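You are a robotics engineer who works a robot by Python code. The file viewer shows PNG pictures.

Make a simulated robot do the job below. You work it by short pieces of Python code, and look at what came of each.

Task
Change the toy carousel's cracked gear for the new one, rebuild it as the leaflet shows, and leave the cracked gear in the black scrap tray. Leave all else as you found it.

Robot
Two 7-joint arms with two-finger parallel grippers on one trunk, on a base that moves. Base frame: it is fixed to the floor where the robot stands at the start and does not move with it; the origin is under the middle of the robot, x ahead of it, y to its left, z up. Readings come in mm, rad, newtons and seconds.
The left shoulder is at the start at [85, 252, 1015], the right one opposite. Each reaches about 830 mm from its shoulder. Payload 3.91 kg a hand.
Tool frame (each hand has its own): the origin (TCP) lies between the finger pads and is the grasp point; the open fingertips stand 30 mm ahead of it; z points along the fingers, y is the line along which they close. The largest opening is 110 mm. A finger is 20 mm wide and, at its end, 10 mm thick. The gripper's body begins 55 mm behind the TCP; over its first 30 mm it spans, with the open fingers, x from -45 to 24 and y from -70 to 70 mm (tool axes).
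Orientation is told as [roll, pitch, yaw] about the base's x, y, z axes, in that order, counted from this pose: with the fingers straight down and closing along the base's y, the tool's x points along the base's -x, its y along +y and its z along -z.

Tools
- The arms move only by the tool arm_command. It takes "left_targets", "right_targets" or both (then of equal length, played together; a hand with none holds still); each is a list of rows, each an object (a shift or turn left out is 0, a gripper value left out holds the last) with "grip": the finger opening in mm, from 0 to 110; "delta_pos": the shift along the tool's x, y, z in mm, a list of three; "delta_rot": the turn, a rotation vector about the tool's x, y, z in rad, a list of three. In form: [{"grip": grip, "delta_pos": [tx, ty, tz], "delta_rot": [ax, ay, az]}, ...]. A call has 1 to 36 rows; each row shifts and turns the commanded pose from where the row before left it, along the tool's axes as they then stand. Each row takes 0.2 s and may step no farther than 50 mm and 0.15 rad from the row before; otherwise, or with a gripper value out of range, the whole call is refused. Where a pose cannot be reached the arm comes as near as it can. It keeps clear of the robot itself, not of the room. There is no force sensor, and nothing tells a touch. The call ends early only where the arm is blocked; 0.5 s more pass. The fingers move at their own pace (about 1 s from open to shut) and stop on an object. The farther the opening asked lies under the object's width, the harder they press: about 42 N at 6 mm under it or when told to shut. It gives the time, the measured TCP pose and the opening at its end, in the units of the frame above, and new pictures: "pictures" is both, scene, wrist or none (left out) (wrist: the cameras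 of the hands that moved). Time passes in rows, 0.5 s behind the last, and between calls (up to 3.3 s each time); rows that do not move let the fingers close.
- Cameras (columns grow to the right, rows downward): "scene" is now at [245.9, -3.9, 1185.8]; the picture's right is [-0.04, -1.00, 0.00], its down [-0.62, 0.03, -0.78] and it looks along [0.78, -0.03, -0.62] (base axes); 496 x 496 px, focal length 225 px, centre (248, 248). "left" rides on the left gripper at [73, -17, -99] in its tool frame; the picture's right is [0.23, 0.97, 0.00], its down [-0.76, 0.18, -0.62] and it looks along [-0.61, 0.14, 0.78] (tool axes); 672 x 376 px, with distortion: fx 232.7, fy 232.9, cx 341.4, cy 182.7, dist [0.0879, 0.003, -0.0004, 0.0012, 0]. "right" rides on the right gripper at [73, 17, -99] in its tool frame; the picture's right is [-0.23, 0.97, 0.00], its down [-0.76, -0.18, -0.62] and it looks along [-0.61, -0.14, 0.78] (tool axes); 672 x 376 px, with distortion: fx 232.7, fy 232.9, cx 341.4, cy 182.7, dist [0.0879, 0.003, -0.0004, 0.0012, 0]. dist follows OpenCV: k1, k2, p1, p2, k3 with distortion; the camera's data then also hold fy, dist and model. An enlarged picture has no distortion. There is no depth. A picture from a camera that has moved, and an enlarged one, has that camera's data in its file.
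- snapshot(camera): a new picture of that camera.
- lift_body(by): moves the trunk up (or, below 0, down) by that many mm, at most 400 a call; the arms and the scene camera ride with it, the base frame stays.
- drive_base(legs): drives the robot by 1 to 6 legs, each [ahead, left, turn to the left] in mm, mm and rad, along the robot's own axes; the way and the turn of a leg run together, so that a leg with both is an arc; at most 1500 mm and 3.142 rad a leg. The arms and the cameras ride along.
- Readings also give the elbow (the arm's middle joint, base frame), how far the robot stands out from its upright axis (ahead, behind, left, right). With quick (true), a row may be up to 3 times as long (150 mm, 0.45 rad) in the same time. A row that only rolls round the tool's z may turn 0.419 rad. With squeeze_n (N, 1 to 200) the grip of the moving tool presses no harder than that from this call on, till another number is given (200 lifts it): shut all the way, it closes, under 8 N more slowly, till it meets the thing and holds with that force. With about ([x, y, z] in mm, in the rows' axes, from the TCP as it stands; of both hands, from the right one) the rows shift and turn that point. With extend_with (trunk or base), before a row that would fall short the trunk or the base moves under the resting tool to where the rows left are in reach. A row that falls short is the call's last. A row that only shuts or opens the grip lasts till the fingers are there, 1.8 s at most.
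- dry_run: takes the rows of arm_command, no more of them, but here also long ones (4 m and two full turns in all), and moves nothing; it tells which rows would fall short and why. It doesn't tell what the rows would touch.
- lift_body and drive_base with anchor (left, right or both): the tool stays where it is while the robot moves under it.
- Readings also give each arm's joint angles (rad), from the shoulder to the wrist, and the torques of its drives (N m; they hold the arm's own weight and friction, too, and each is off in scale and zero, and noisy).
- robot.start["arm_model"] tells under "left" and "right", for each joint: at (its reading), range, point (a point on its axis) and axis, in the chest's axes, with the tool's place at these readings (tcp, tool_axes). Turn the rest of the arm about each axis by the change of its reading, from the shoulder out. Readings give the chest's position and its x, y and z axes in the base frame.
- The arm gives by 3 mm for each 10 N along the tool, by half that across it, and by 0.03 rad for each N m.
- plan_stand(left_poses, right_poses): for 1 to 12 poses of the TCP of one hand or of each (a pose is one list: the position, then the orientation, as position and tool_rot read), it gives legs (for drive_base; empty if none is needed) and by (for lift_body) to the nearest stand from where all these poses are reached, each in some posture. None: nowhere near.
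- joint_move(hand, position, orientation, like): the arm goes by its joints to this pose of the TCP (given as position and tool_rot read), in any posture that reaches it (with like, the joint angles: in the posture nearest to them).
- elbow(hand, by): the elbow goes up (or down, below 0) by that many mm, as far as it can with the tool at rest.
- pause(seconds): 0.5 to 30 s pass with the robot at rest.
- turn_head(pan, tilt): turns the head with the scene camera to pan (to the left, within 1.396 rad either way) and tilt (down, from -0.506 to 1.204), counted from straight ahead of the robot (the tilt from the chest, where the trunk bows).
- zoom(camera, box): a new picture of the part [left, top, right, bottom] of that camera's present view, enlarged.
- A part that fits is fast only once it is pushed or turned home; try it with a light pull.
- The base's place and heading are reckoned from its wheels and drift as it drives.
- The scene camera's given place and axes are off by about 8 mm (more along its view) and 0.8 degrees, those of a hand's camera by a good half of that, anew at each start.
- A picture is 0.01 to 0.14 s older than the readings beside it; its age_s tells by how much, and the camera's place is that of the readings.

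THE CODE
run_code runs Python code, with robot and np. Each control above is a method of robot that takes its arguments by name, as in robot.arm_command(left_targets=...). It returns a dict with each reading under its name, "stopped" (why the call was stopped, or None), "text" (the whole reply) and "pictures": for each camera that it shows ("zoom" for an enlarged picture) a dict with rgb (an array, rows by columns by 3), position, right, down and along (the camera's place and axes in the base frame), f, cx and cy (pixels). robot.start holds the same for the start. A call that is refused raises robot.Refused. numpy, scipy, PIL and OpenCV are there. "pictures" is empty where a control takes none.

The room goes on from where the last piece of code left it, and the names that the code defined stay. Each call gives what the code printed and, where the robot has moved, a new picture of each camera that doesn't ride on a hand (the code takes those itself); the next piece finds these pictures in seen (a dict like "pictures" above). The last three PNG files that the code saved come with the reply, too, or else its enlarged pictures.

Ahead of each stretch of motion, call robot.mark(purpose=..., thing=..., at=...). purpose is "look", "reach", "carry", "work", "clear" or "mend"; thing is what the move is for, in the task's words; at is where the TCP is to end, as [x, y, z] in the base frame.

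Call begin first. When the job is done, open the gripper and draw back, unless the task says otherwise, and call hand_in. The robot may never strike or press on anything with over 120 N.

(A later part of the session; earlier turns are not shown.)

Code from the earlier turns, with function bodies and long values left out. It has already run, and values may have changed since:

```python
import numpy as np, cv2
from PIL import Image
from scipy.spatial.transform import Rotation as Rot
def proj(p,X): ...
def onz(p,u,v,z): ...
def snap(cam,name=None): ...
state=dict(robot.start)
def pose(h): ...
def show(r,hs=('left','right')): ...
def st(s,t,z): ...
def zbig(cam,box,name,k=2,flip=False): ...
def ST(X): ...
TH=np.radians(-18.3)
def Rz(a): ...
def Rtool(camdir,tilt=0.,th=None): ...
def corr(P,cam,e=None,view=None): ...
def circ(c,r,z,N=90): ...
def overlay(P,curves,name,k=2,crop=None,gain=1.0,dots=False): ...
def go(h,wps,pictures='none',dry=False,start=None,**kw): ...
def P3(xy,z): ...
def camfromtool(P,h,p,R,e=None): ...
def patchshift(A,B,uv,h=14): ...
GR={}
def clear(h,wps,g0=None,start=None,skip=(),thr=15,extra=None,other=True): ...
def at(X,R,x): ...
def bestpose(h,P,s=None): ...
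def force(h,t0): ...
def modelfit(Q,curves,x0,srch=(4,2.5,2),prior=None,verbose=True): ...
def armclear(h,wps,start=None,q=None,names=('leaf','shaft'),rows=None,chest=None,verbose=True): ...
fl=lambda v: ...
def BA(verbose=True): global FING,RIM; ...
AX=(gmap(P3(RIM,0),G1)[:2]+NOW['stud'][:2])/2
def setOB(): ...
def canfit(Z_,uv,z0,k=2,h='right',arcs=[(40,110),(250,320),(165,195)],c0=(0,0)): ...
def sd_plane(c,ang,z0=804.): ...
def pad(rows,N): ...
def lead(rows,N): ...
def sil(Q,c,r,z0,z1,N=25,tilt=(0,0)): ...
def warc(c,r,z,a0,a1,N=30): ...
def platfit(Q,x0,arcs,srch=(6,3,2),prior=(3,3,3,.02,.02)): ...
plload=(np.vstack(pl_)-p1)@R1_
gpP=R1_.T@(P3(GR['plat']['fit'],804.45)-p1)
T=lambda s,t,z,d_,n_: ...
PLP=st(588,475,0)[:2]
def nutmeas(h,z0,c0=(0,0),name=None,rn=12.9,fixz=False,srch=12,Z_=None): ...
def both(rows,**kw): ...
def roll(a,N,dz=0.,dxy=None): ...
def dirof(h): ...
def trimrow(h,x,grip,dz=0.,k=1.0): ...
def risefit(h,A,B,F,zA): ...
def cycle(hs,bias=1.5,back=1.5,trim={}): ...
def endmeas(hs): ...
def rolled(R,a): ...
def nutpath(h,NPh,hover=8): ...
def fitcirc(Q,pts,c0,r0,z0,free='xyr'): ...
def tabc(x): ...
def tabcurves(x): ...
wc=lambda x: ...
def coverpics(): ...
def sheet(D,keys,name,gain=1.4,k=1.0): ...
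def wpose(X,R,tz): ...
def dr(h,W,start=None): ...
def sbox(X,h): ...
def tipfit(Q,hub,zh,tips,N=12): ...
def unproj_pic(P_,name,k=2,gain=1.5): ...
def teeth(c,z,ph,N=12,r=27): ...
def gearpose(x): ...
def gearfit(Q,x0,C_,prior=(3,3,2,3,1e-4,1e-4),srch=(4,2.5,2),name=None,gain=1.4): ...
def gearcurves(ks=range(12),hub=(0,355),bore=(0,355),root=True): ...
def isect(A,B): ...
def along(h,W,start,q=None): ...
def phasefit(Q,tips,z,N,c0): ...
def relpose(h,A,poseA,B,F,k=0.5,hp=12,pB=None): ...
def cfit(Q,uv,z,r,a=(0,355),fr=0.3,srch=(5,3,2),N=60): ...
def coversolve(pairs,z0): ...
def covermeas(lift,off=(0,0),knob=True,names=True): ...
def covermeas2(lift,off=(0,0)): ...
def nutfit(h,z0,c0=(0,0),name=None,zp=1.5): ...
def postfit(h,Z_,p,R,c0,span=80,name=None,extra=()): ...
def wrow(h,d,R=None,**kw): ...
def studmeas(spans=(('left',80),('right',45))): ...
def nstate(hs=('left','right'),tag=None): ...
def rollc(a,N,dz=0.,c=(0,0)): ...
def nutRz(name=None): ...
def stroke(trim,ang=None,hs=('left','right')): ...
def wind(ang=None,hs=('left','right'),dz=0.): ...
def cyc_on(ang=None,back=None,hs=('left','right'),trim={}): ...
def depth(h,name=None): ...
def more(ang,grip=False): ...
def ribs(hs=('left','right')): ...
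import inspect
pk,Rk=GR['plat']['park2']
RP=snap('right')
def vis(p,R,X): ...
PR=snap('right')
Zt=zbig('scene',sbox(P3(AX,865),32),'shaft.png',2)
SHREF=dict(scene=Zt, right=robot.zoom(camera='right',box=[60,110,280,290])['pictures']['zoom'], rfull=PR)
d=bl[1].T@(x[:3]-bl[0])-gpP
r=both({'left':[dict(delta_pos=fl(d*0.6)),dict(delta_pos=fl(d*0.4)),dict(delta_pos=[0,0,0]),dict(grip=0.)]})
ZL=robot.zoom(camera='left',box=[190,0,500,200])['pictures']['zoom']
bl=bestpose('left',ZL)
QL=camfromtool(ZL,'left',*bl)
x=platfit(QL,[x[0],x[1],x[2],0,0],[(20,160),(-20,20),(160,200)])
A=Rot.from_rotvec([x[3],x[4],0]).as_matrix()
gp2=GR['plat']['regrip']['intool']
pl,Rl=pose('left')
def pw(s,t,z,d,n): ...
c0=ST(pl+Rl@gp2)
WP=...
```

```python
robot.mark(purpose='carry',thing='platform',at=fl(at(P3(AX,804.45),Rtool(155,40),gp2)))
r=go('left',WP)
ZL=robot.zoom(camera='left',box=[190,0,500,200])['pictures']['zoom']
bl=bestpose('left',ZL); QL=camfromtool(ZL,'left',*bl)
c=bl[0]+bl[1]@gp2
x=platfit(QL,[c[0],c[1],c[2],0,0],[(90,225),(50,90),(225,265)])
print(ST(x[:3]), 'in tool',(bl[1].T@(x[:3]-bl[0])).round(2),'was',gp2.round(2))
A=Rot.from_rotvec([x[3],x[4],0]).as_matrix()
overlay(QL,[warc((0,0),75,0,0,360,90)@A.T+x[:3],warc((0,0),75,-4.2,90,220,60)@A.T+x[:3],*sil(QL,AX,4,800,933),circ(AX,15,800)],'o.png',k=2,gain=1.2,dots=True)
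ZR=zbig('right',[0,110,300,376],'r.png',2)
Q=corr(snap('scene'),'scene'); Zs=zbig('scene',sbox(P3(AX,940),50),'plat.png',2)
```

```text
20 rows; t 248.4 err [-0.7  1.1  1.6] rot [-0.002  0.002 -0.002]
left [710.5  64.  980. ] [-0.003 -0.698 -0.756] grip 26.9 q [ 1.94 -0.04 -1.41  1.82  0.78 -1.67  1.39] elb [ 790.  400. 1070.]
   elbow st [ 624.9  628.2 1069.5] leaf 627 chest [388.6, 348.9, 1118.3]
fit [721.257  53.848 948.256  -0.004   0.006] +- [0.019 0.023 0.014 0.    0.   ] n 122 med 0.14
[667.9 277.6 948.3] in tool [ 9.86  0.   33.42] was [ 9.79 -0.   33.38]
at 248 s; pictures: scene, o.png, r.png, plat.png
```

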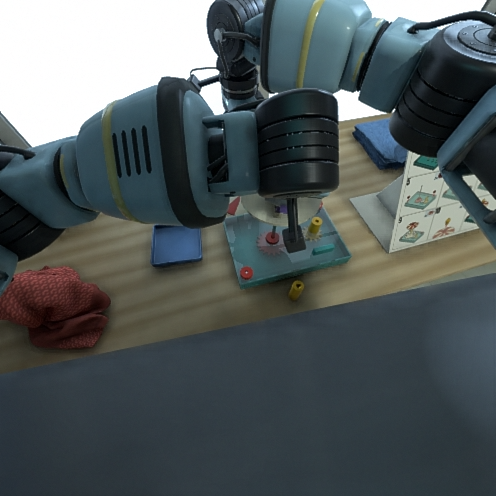

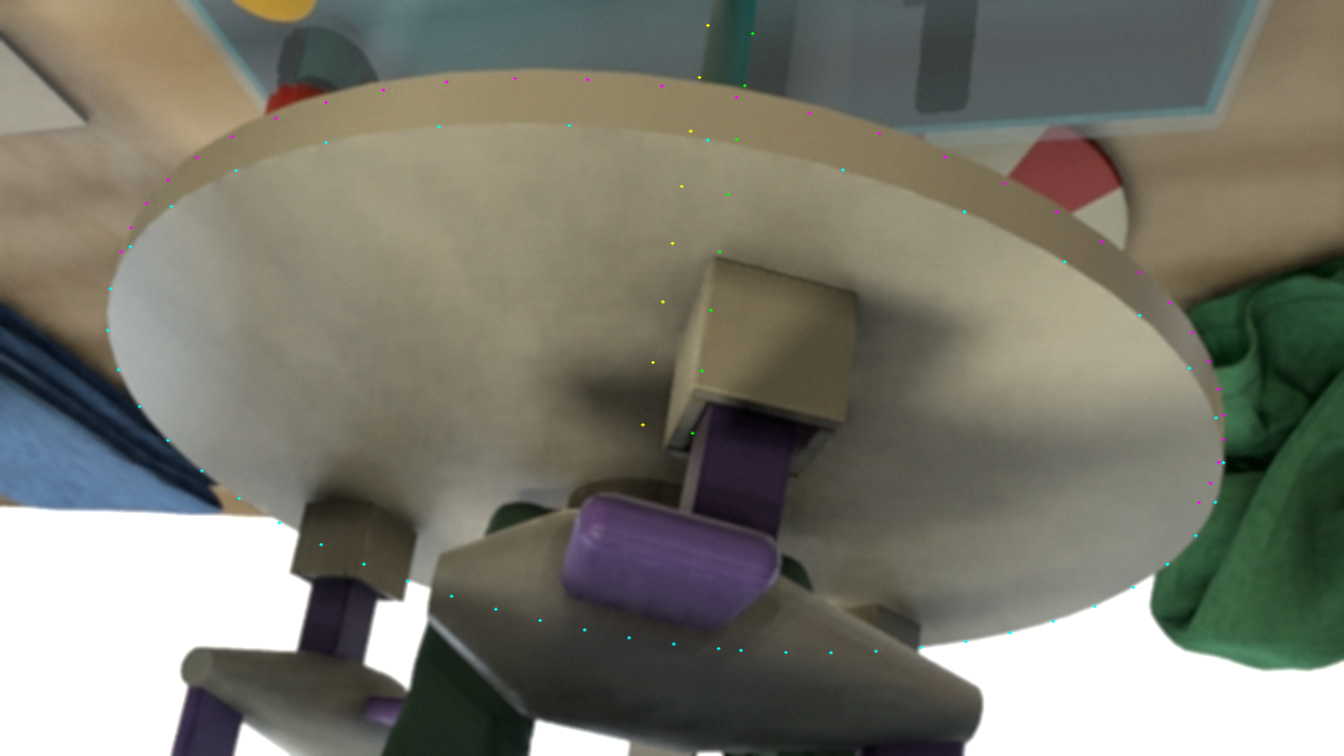

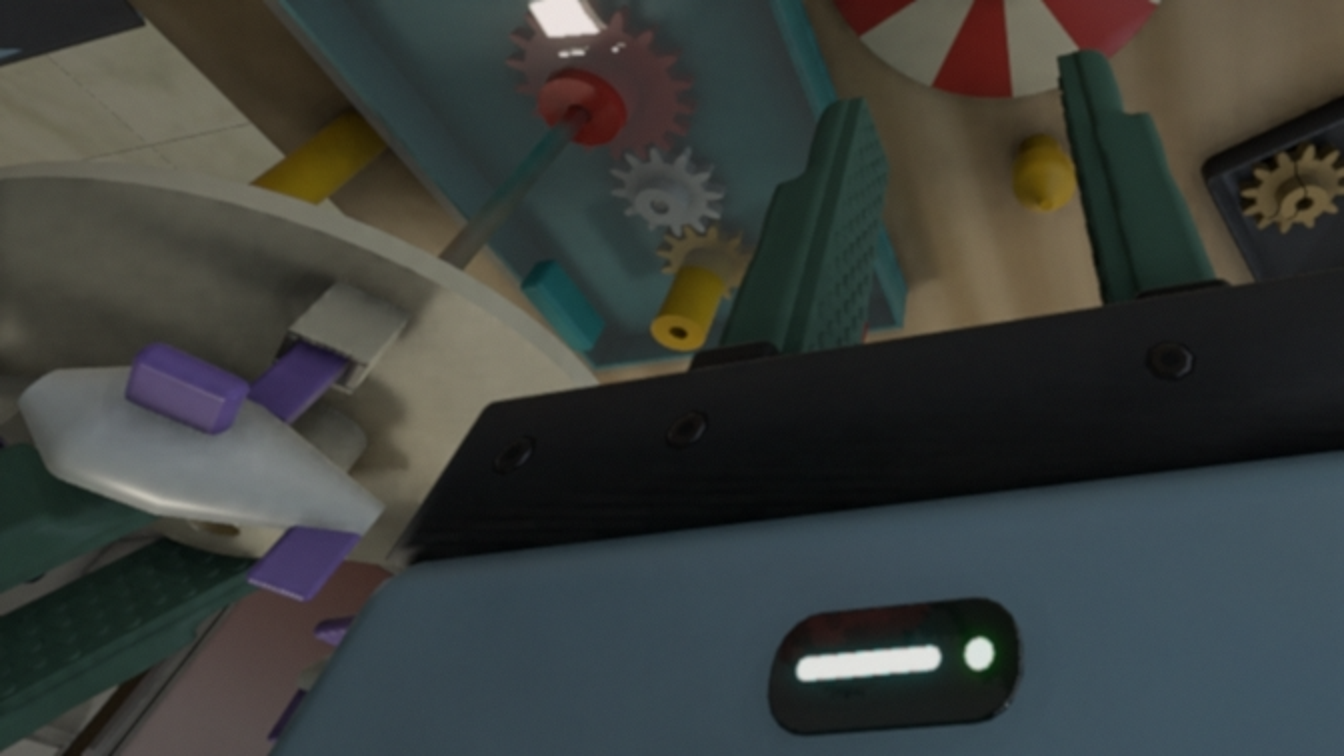

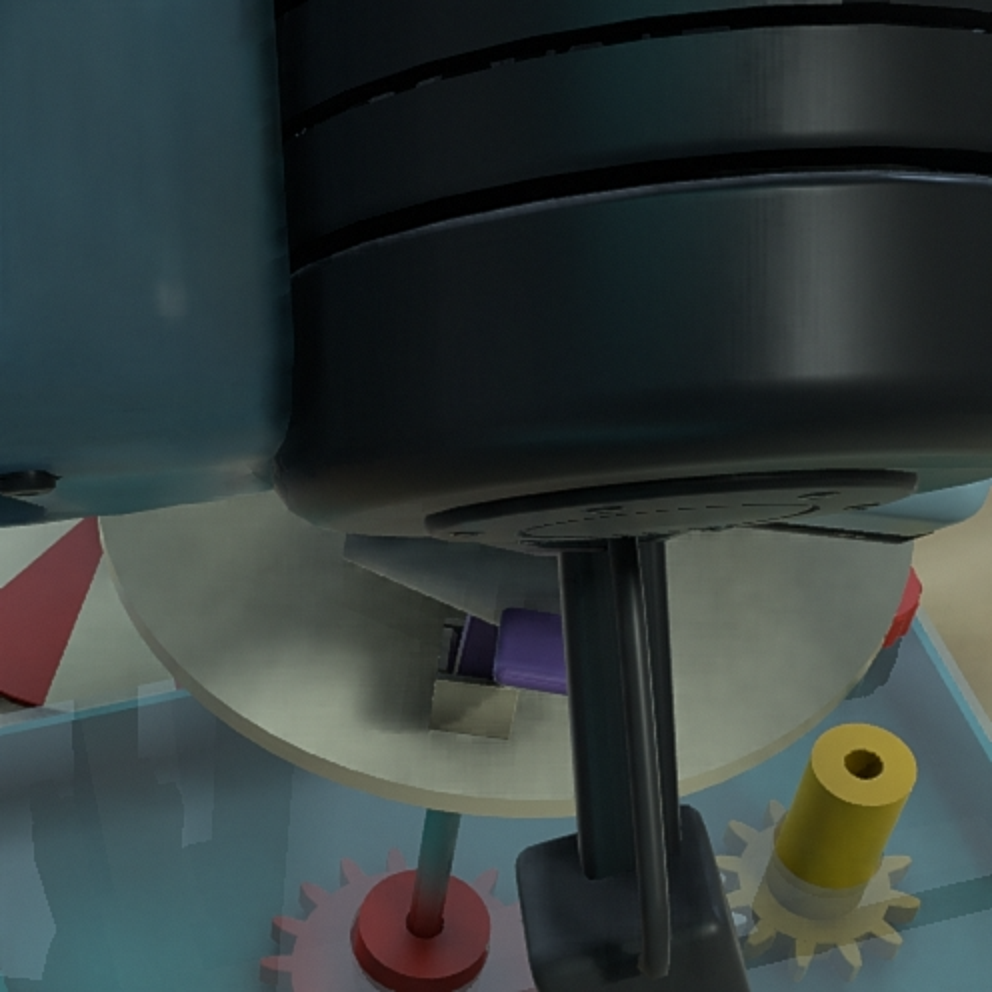

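```python
ZR2=robot.zoom(camera='right',box=[60,110,280,290])['pictures']['zoom']
print([ (patchshift(SHREF['right']['rgb'],ZR2['rgb'],uv)) for uv in [(380,80),(440,150),(470,250)]], ZR2['rgb'].shape, ZR2['f'])
br=bestpose('right',ZR2); Q0=camfromtool(SHREF['right'],'right',*br); Q1=camfromtool(ZR2,'right',*br)
xs=modelfit(Q0,lambda x:[*sil(Q0,x[:2],4,850,918),circ(x[:2],15,x[2],60)],[AX[0],AX[1],800],srch=(8,4,2),prior=[3,3,1])
print('shaft (right cam)',ST(P3(xs,0)))
overlay(Q0,[*sil(Q0,xs,4,800,922),*sil(Q0,xs,3,922,933),circ(xs,15,xs[2]),circ(xs,2,933)],'o0.png',k=2,gain=1.3,dots=True)
ZR3=robot.zoom(camera='right',box=[0,150,220,330])['pictures']['zoom']; Q3=camfromtool(ZR3,'right',*br)
overlay(Q3,[circ(x,75,x[2],180),circ(x,75,x[2]-5,180),circ(x,13.5,x[2]),circ(x,13.5,x[2]+24.6),circ(x,4.5,x[2]+24.6,30),*sil(Q3,xs,4,800,922)],'o1.png',k=2,gain=1.5,dots=True)
print(ST(Q3['position']))
```

```text
[(array([-1.167,  0.582]), 0.9923843145370483), (array([-0.569,  0.851]), 0.9838393330574036), (array([-0.373,  0.767]), 0.9943285584449768)] (378, 672, 3) 497.9
fit [734.625  55.729 811.652] +- [0.418 0.079 0.465] n 84 med 0.49
shaft (right cam) [680.  283.6   0. ]
[ 859.4  384.4 1046. ]
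at 248 s; pictures: o0.png, o1.png
```

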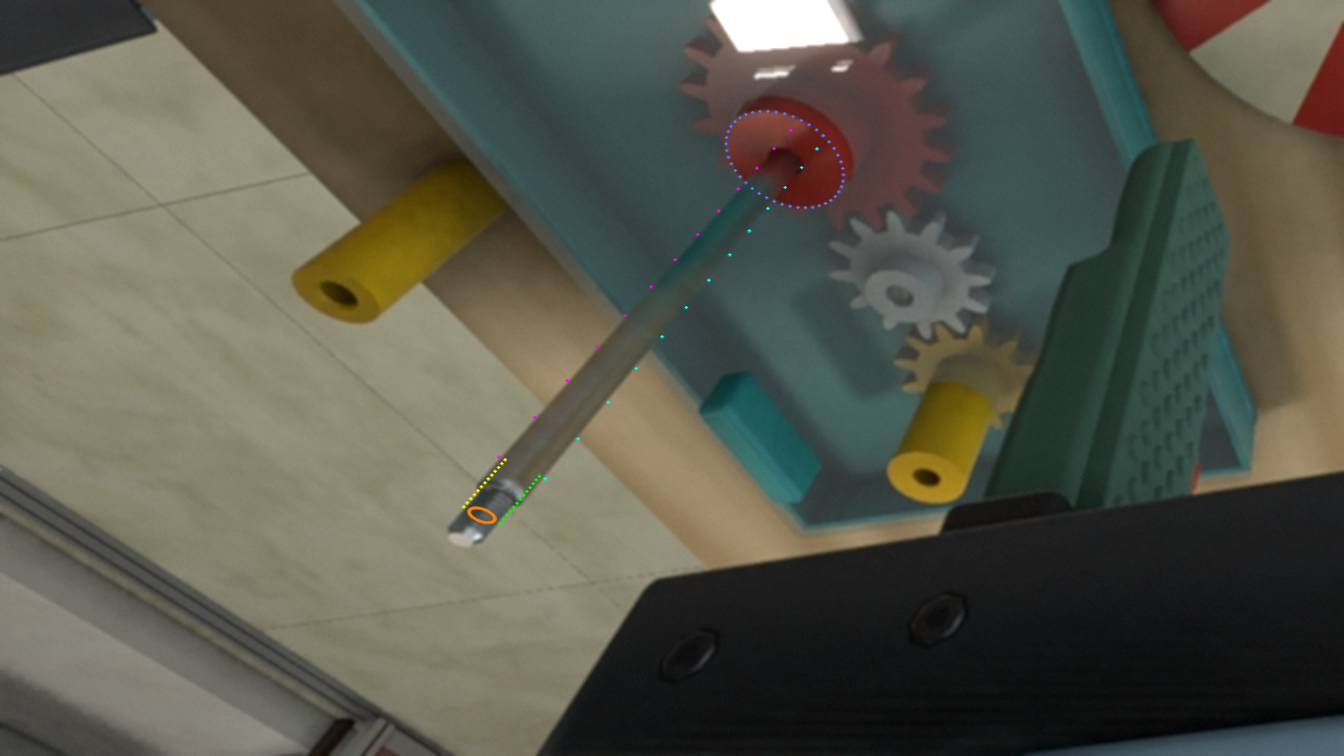

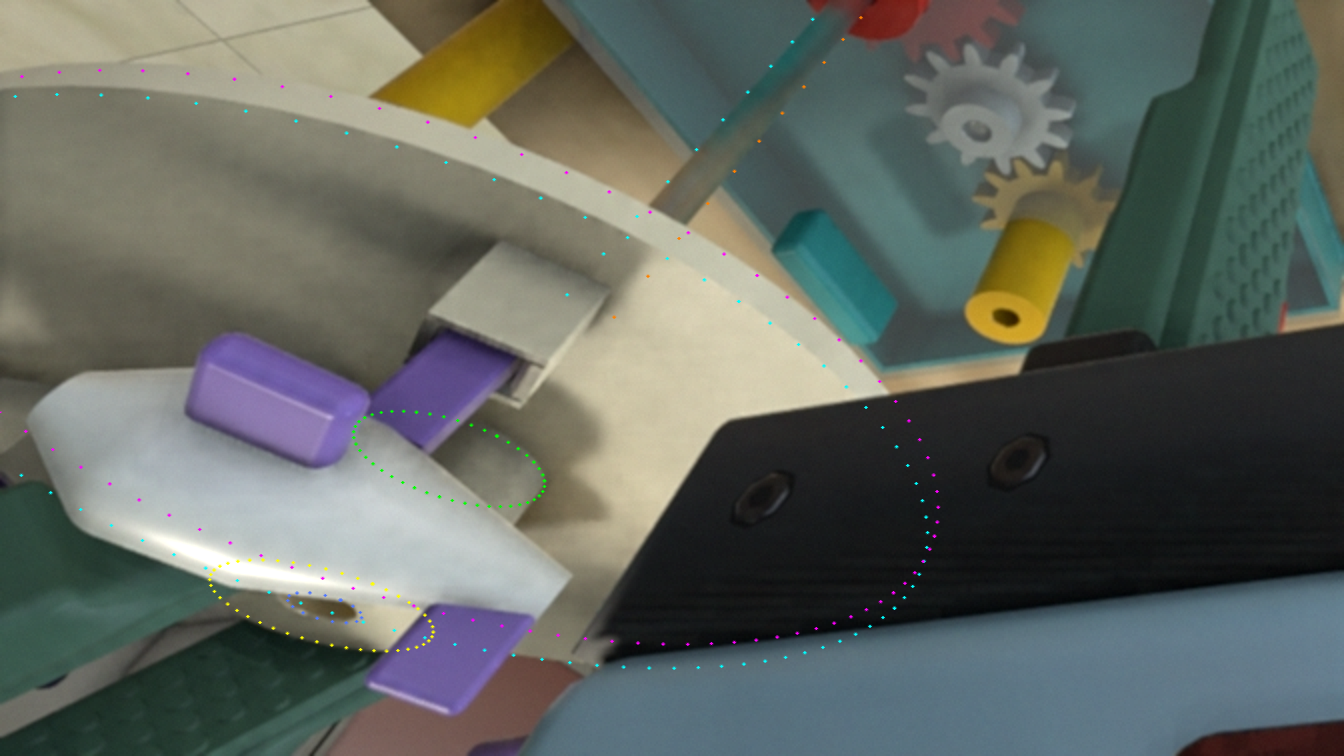

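```python
def latof(Qc,X):
    o=np.array(Qc['position'])[:2]; u_=(np.array(AX[:2])-o); u_/=np.linalg.norm(u_); v_=np.array([-u_[1],u_[0]]); d=np.array(X[:2])-AX[:2]
    return np.array([d@u_,d@v_]).round(2),np.degrees(np.arctan2(v_[1],v_[0])-TH).round()
sh=np.array([-0.9,0.75])
tipR=onz(Q0,461/2+sh[0],538/2+sh[1],933); print('tip R',ST(tipR),latof(Q0,tipR))
xs=modelfit(Q0,lambda x:[*sil(Q0,x[:2],4,870,918)],[tipR[0],tipR[1]],srch=(4,2),prior=[0.05,0.05] if False else [1,1]); print('sil R (ref)',latof(Q0,xs))
xs1=modelfit(Q1,lambda x:[*sil(Q1,x[:2],4,850,872)],[tipR[0],tipR[1]],srch=(4,2),prior=[1,1]); xs0=modelfit(Q0,lambda x:[*sil(Q0,x[:2],4,850,872)],[tipR[0],tipR[1]],srch=(4,2),prior=[1,1]); print('low sil now/ref',latof(Q1,xs1),latof(Q0,xs0))
ZR4=zbig('right',[25,270,95,330],'hole.png',2); Q4=camfromtool(ZR4,'right',*br)
zt=x[2]+24.6
h0=onz(Q3,323/2,608/2,zt); print('hole R',ST(h0),latof(Q3,h0))
xh=modelfit(Q4,lambda y:[circ(y[:2],4.5,zt,40)],h0[:2],srch=(8,4,3),prior=[3,3]); print(latof(Q4,xh))
overlay(Q4,[circ(xh,4.5,zt,40),circ(xh,13.5,zt,90)],'hole.png',k=2,gain=1.5,dots=True)
# left camera: shaft + red hub
ZL2=robot.zoom(camera='left',box=[300,0,440,40])['pictures']['zoom']; QL2=camfromtool(ZL2,'left',*bl)
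xl=modelfit(QL2,lambda y:[*sil(QL2,y[:2],4,815,845)],AX[:2],srch=(8,4,3),prior=[2,2]); print('shaft L',latof(QL2,xl),'disc L',latof(QL2,x))
overlay(QL2,[*sil(QL2,xl,4,800,860),circ(xl,15,800)],'o.png',k=2,gain=1.3,dots=True)
# scene: red hub & rim
Qs=corr(Zs,'scene'); hb,rh=cfit(Qs,(423,927),800,15,fr=1); print('hub S',ST(hb),rh,latof(Qs,hb))
xd=modelfit(Qs,lambda y:[warc(y[:2],75,x[2],a0,a1,40) for a0,a1 in((75,155),(185,235))],x[:2],srch=(6,3,2),prior=[3,3]); print('disc S',ST(P3(xd,0)),latof(Qs,xd))
overlay(Qs,[circ(hb,rh,800),circ(xd,75,x[2],180),circ(xd,75,x[2]-5,180)],'o1.png',k=2,gain=1.4,dots=True)
Qt=corr(SHREF['scene'],'scene'); tS=onz(Qt,571/2,161/2,933); hb0,_=cfit(Qt,(464,778),800,15,fr=1); print('ref: tip S',latof(Qt,tS),'hub',latof(Qt,hb0))
```

```text
tip R [670.9 278.7 933. ] (array([-3.24, -0.12]), np.float64(-61.0))
fit [717.879  52.494] +- [0.784 0.153] n 50 med 0.05
sil R (ref) (array([3.49, 0.11]), np.float64(-61.0))
fit [724.37   53.802] +- [0.796 0.143] n 28 med 0.06
fit [724.354  53.682] +- [0.831 0.149] n 22 med 0.1
low sil now/ref (array([-3.13,  0.06]), np.float64(-61.0)) (array([-3.09,  0.18]), np.float64(-61.0))
hole R [667.6 277.7 972.9] (array([ 0.14, -0.78]), np.float64(-61.0))
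fit [721.33   54.586] +- [0.033 0.015] n 27 med 0.51
(array([-0.29, -1.29]), np.float64(-61.0))
fit [722.884  52.113] +- [0.327 0.244] n 13 med 0.05
shaft L (array([1.97, 0.04]), np.float64(71.0)) disc L (array([-0.37,  0.44]), np.float64(71.0))
hub S [667.5 277.3 800. ] 15.903456193459432 (array([-0.59, -0.05]), np.float64(62.0))
fit [720.401  54.346] +- [0.026 0.023] n 69 med 0.15
disc S [666.9 277.8   0. ] (array([-1.39,  0.1 ]), np.float64(62.0))
ref: tip S (array([0.3 , 0.04]), np.float64(62.0)) hub (array([-0.55, -0.09]), np.float64(62.0))
at 248 s; pictures: hole.png, o.png, o1.png
```

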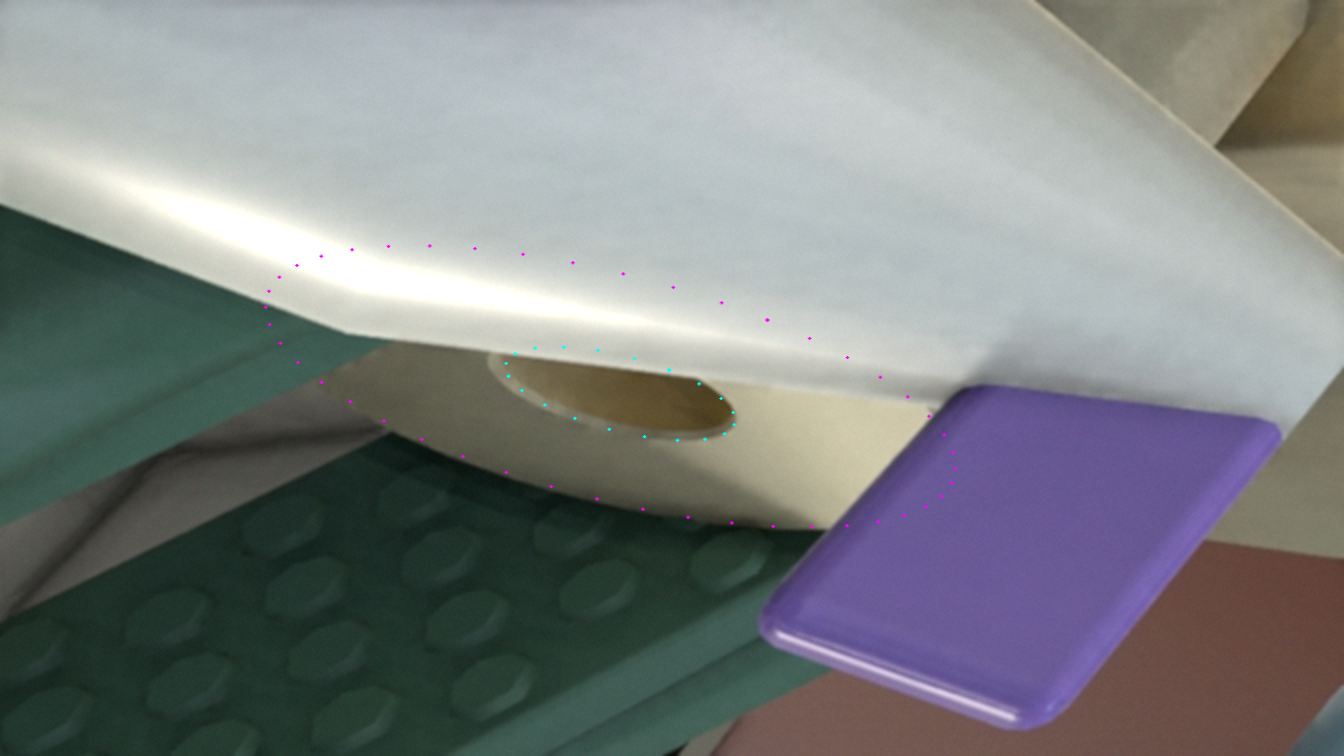

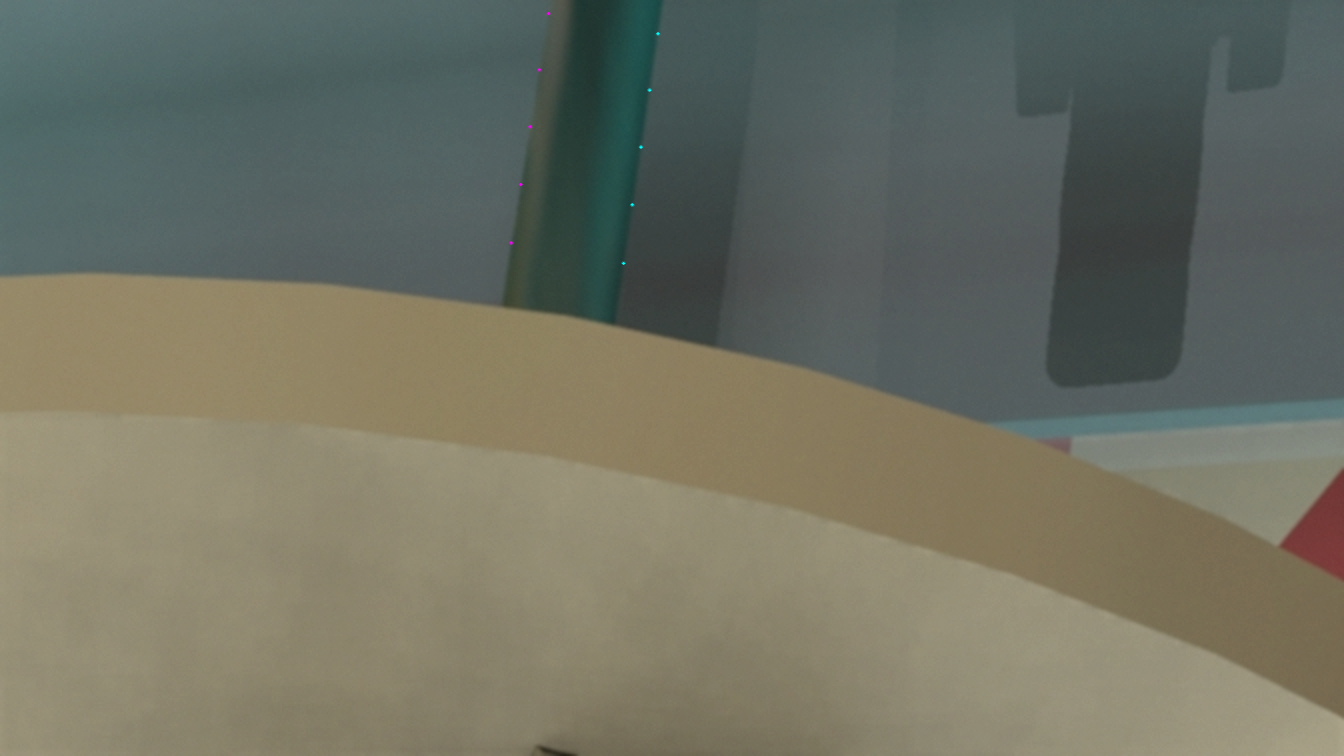

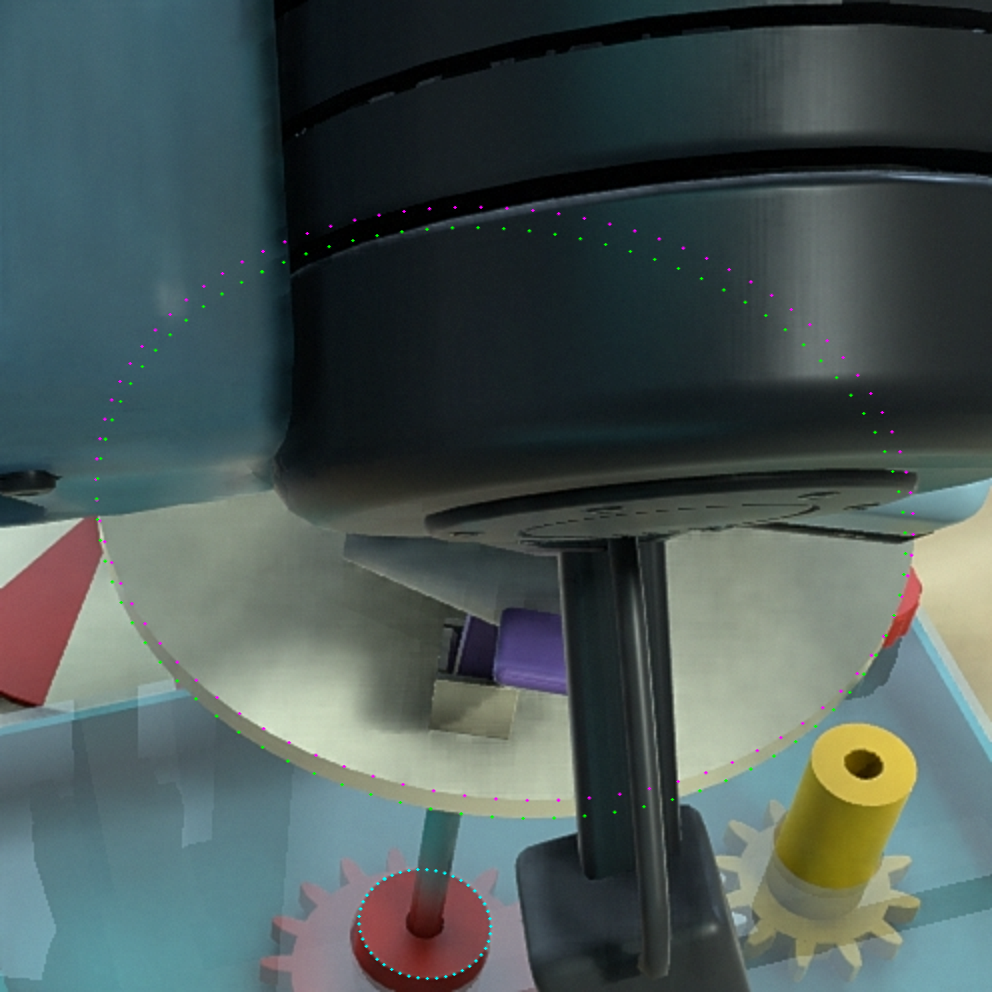

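```python
def platcheck(zg,tag=''):
    global bl,x,xh,ZL,Q4
    ZL=robot.zoom(camera='left',box=[190,0,500,200])['pictures']['zoom']
    bl=bestpose('left',ZL); QL=camfromtool(ZL,'left',*bl); c=bl[0]+bl[1]@gp2
    x=platfit(QL,[c[0],c[1],c[2],0,0],[(90,225),(50,90),(225,265)])
    print('disc',ST(x[:3]), 'in tool',(bl[1].T@(x[:3]-bl[0])).round(2),'was',gp2.round(2))
    ZL2=robot.zoom(camera='left',box=[280,0,440,70])['pictures']['zoom']; QL2=camfromtool(ZL2,'left',*bl)
    try:
        xl=modelfit(QL2,lambda y:[*sil(QL2,y[:2],4,803,x[2]-105)],AX[:2],srch=(8,4,3),prior=[2,2],verbose=False); print('L: disc-shaft',(latof(QL2,x)[0]-latof(QL2,xl)[0])[1].round(2))
    except Exception as e: print('noL')
    Qr=camfromtool(RP,'right',*br); uv=proj(Qr,P3(AX,x[2]+24.6))
    ZR4=robot.zoom(camera='right',box=[max(0,int(uv[0]-40)),int(uv[1]-28),max(0,int(uv[0]-40))+80,int(uv[1]+28)])['pictures']['zoom']; Q4=camfromtool(ZR4,'right',*br); zt=x[2]+24.6
    overlay(Q4,[circ(AX,4.9,zt,40),circ(AX,13.5,zt,90),circ(AX,13.5,x[2],90),*sil(Q4,AX,4,x[2]+24.6,max(x[2]+25,922))],'hole.png',k=2,gain=1.5,dots=True)
    ZR2=robot.zoom(camera='right',box=[60,110,280,290])['pictures']['zoom']
    print('R shift',[patchshift(SHREF['right']['rgb'],ZR2['rgb'],uv)[0].round(2) for uv in [(380,80),(440,150),(470,250)]])
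    Image.fromarray(np.clip(cv2.resize(ZR2['rgb'],None,fx=2,fy=2,interpolation=cv2.INTER_CUBIC)*1.4,0,255).astype(np.uint8)).save('r.png')
tqA=np.array(state['left_joint torques'])
r=both({'left':[wrow('left',st(1.3,-0.8,-6)),wrow('left',st(0,0,-6)),wrow('left',st(0,0,-5.3))]}); show(r,('left',)); print('F',force('left',tqA))
platcheck(931)
```

```text
left [712.5  63.2 963.6] [-0.003 -0.696 -0.757] grip 26.9 q [ 1.92 -0.04 -1.43  1.81  0.75 -1.65  1.39] elb [ 786.  404. 1059.]
F [-0.6  0.1  0.9]
fit [722.081  52.937 931.502  -0.004   0.006] +- [0.019 0.024 0.016 0.    0.   ] n 121 med 0.14
disc [668.9 277.  931.5] in tool [ 9.82  0.01 33.48] was [ 9.79 -0.   33.38]
L: disc-shaft -0.31
R shift [array([-0.87,  0.96]), array([-0.54,  1.2 ]), array([-0.26,  1.  ])]
at 249 s; pictures: scene, hole.png, r.png
```

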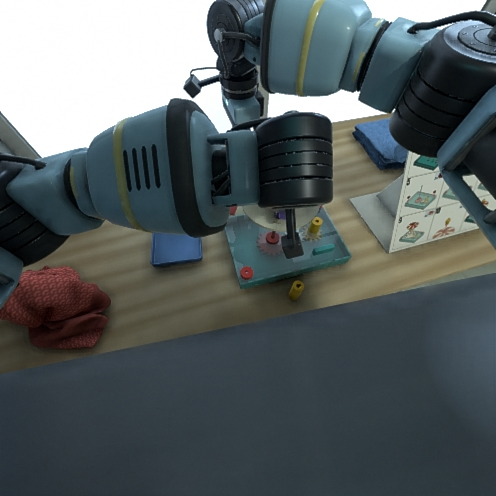

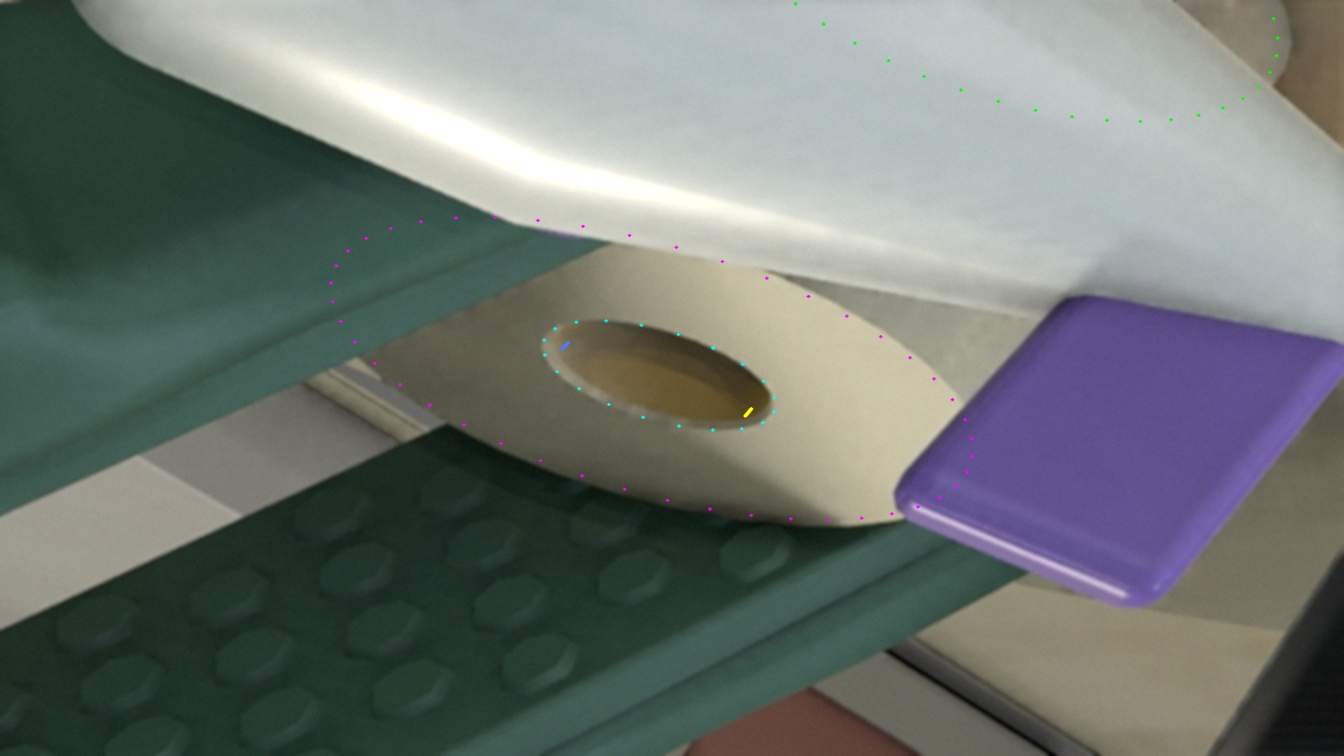

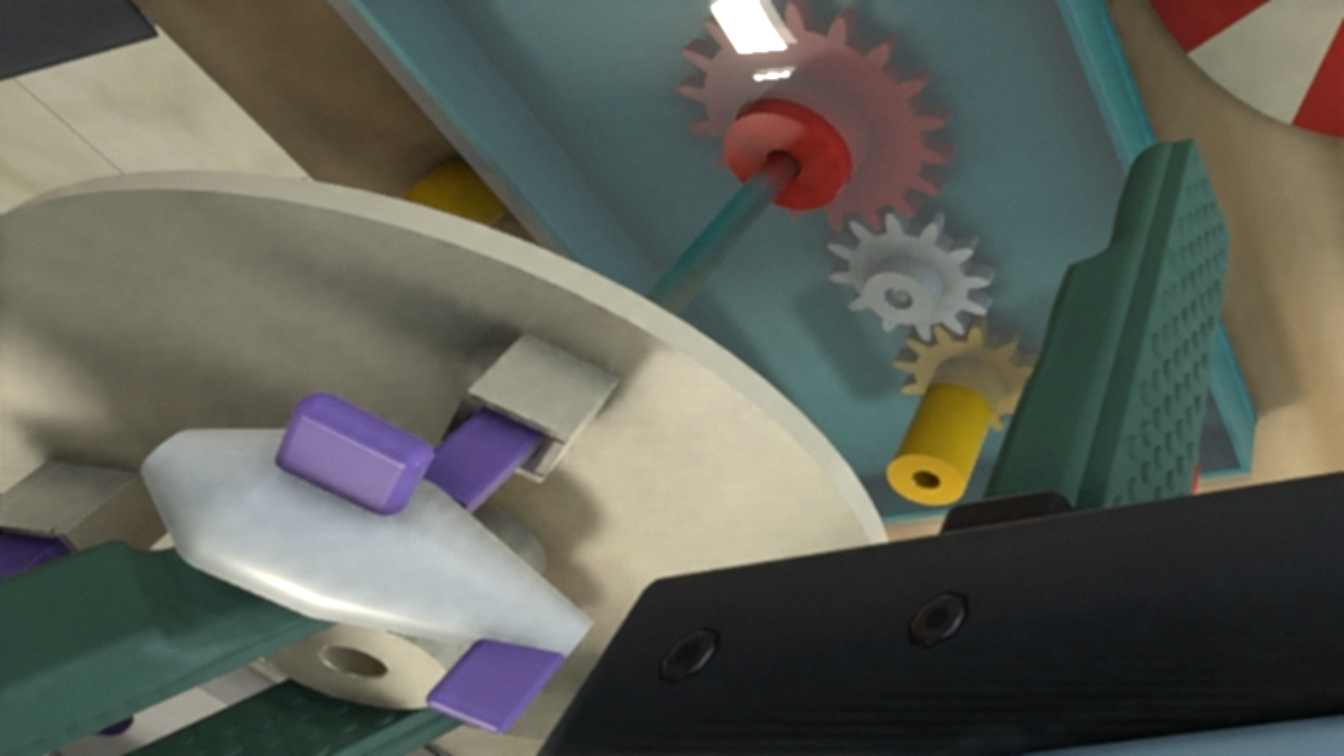

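```python
r=both({'left':[wrow('left',st(0.1,0.15,-3)),wrow('left',st(0,0,-4)),wrow('left',st(0,0,-6)),wrow('left',st(0.1,0,-12)),wrow('left',st(0.1,0,-18)),wrow('left',st(0.1,0,-20))]}); show(r,('left',)); print('F',force('left',tqA))
platcheck(868)
```

```text
left [714.7  62.4 900.9] [-0.002 -0.7   -0.757] grip 26.9 q [ 1.83 -0.02 -1.55  1.8   0.64 -1.56  1.44] elb [ 783.  411. 1027.]
F [-1.4  1.5  0.9]
fit [723.958  53.076 868.137  -0.005   0.002] +- [0.018 0.02  0.014 0.    0.   ] n 123 med 0.12
disc [670.7 277.7 868.1] in tool [ 9.81  0.04 33.42] was [ 9.79 -0.   33.38]
L: disc-shaft 1.77
R shift [array([nan, nan]), array([-12.7 ,   6.55]), array([-0.24,  1.29])]
at 251 s; pictures: scene, hole.png, r.png
```

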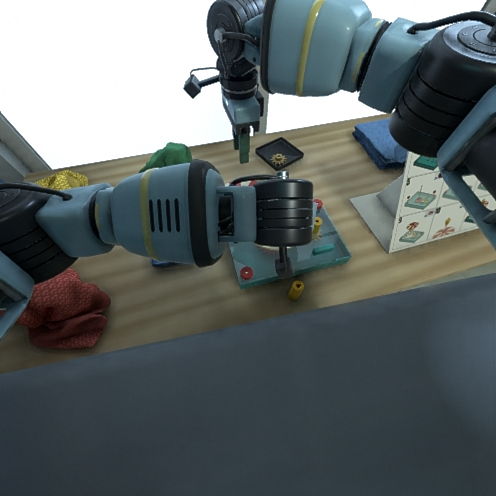

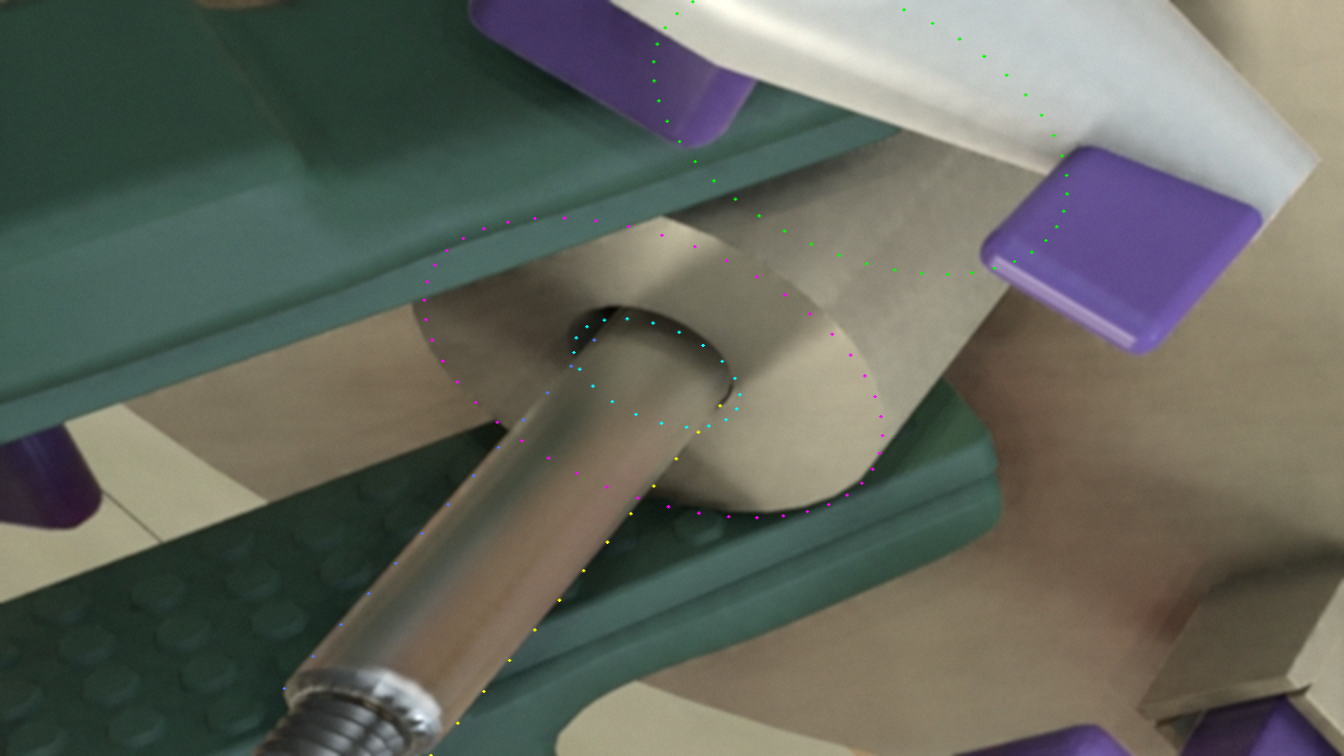

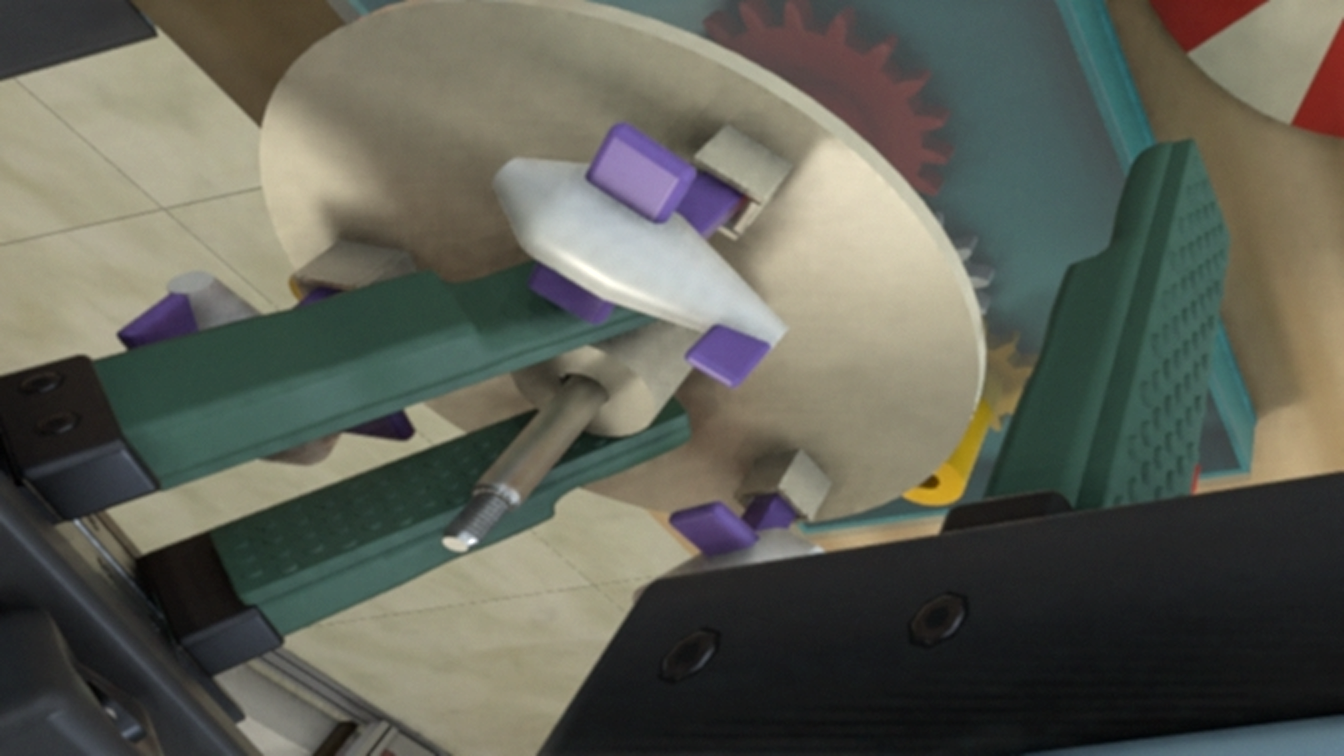

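```python
ZR2=robot.zoom(camera='right',box=[60,110,280,290])['pictures']['zoom']; Q1=camfromtool(ZR2,'right',*br)
a=SHREF['right']['rgb'][230:285,210:275]; b=ZR2['rgb'][230:285,210:275]
Image.fromarray(np.clip(cv2.resize(np.hstack([a,b]),None,fx=10,fy=10,interpolation=cv2.INTER_CUBIC)*1.2,0,255).astype(np.uint8)).save('o.png')
print([patchshift(SHREF['right']['rgb'],ZR2['rgb'],uv,h=10)[0].round(2) for uv in [(470,250),(545,45),(560,65),(80,103),(620,50),(600,230),(30,28)]])
Q=corr(snap('scene'),'scene'); Zs=zbig('scene',sbox(P3(AX,860),50),'plat.png',2)
ZF=snap('left'); unproj_pic(ZF,'l.png',gain=1.2)
print(ST(pose('left')[0]), ST(pose('left')[0]+pose('left')[1]@gp2))
```

```text
[array([-0.4 ,  1.02]), array([ -5.92, -12.18]), array([-3.08, -4.83]), array([0.9 , 1.94]), array([0.04, 0.94]), array([-0.08,  0.82]), array([1.27, 2.08])]
[659.  283.7 900.9] [671.6 277.7 869.1]
at 251 s; pictures: o.png, plat.png, l.png
```

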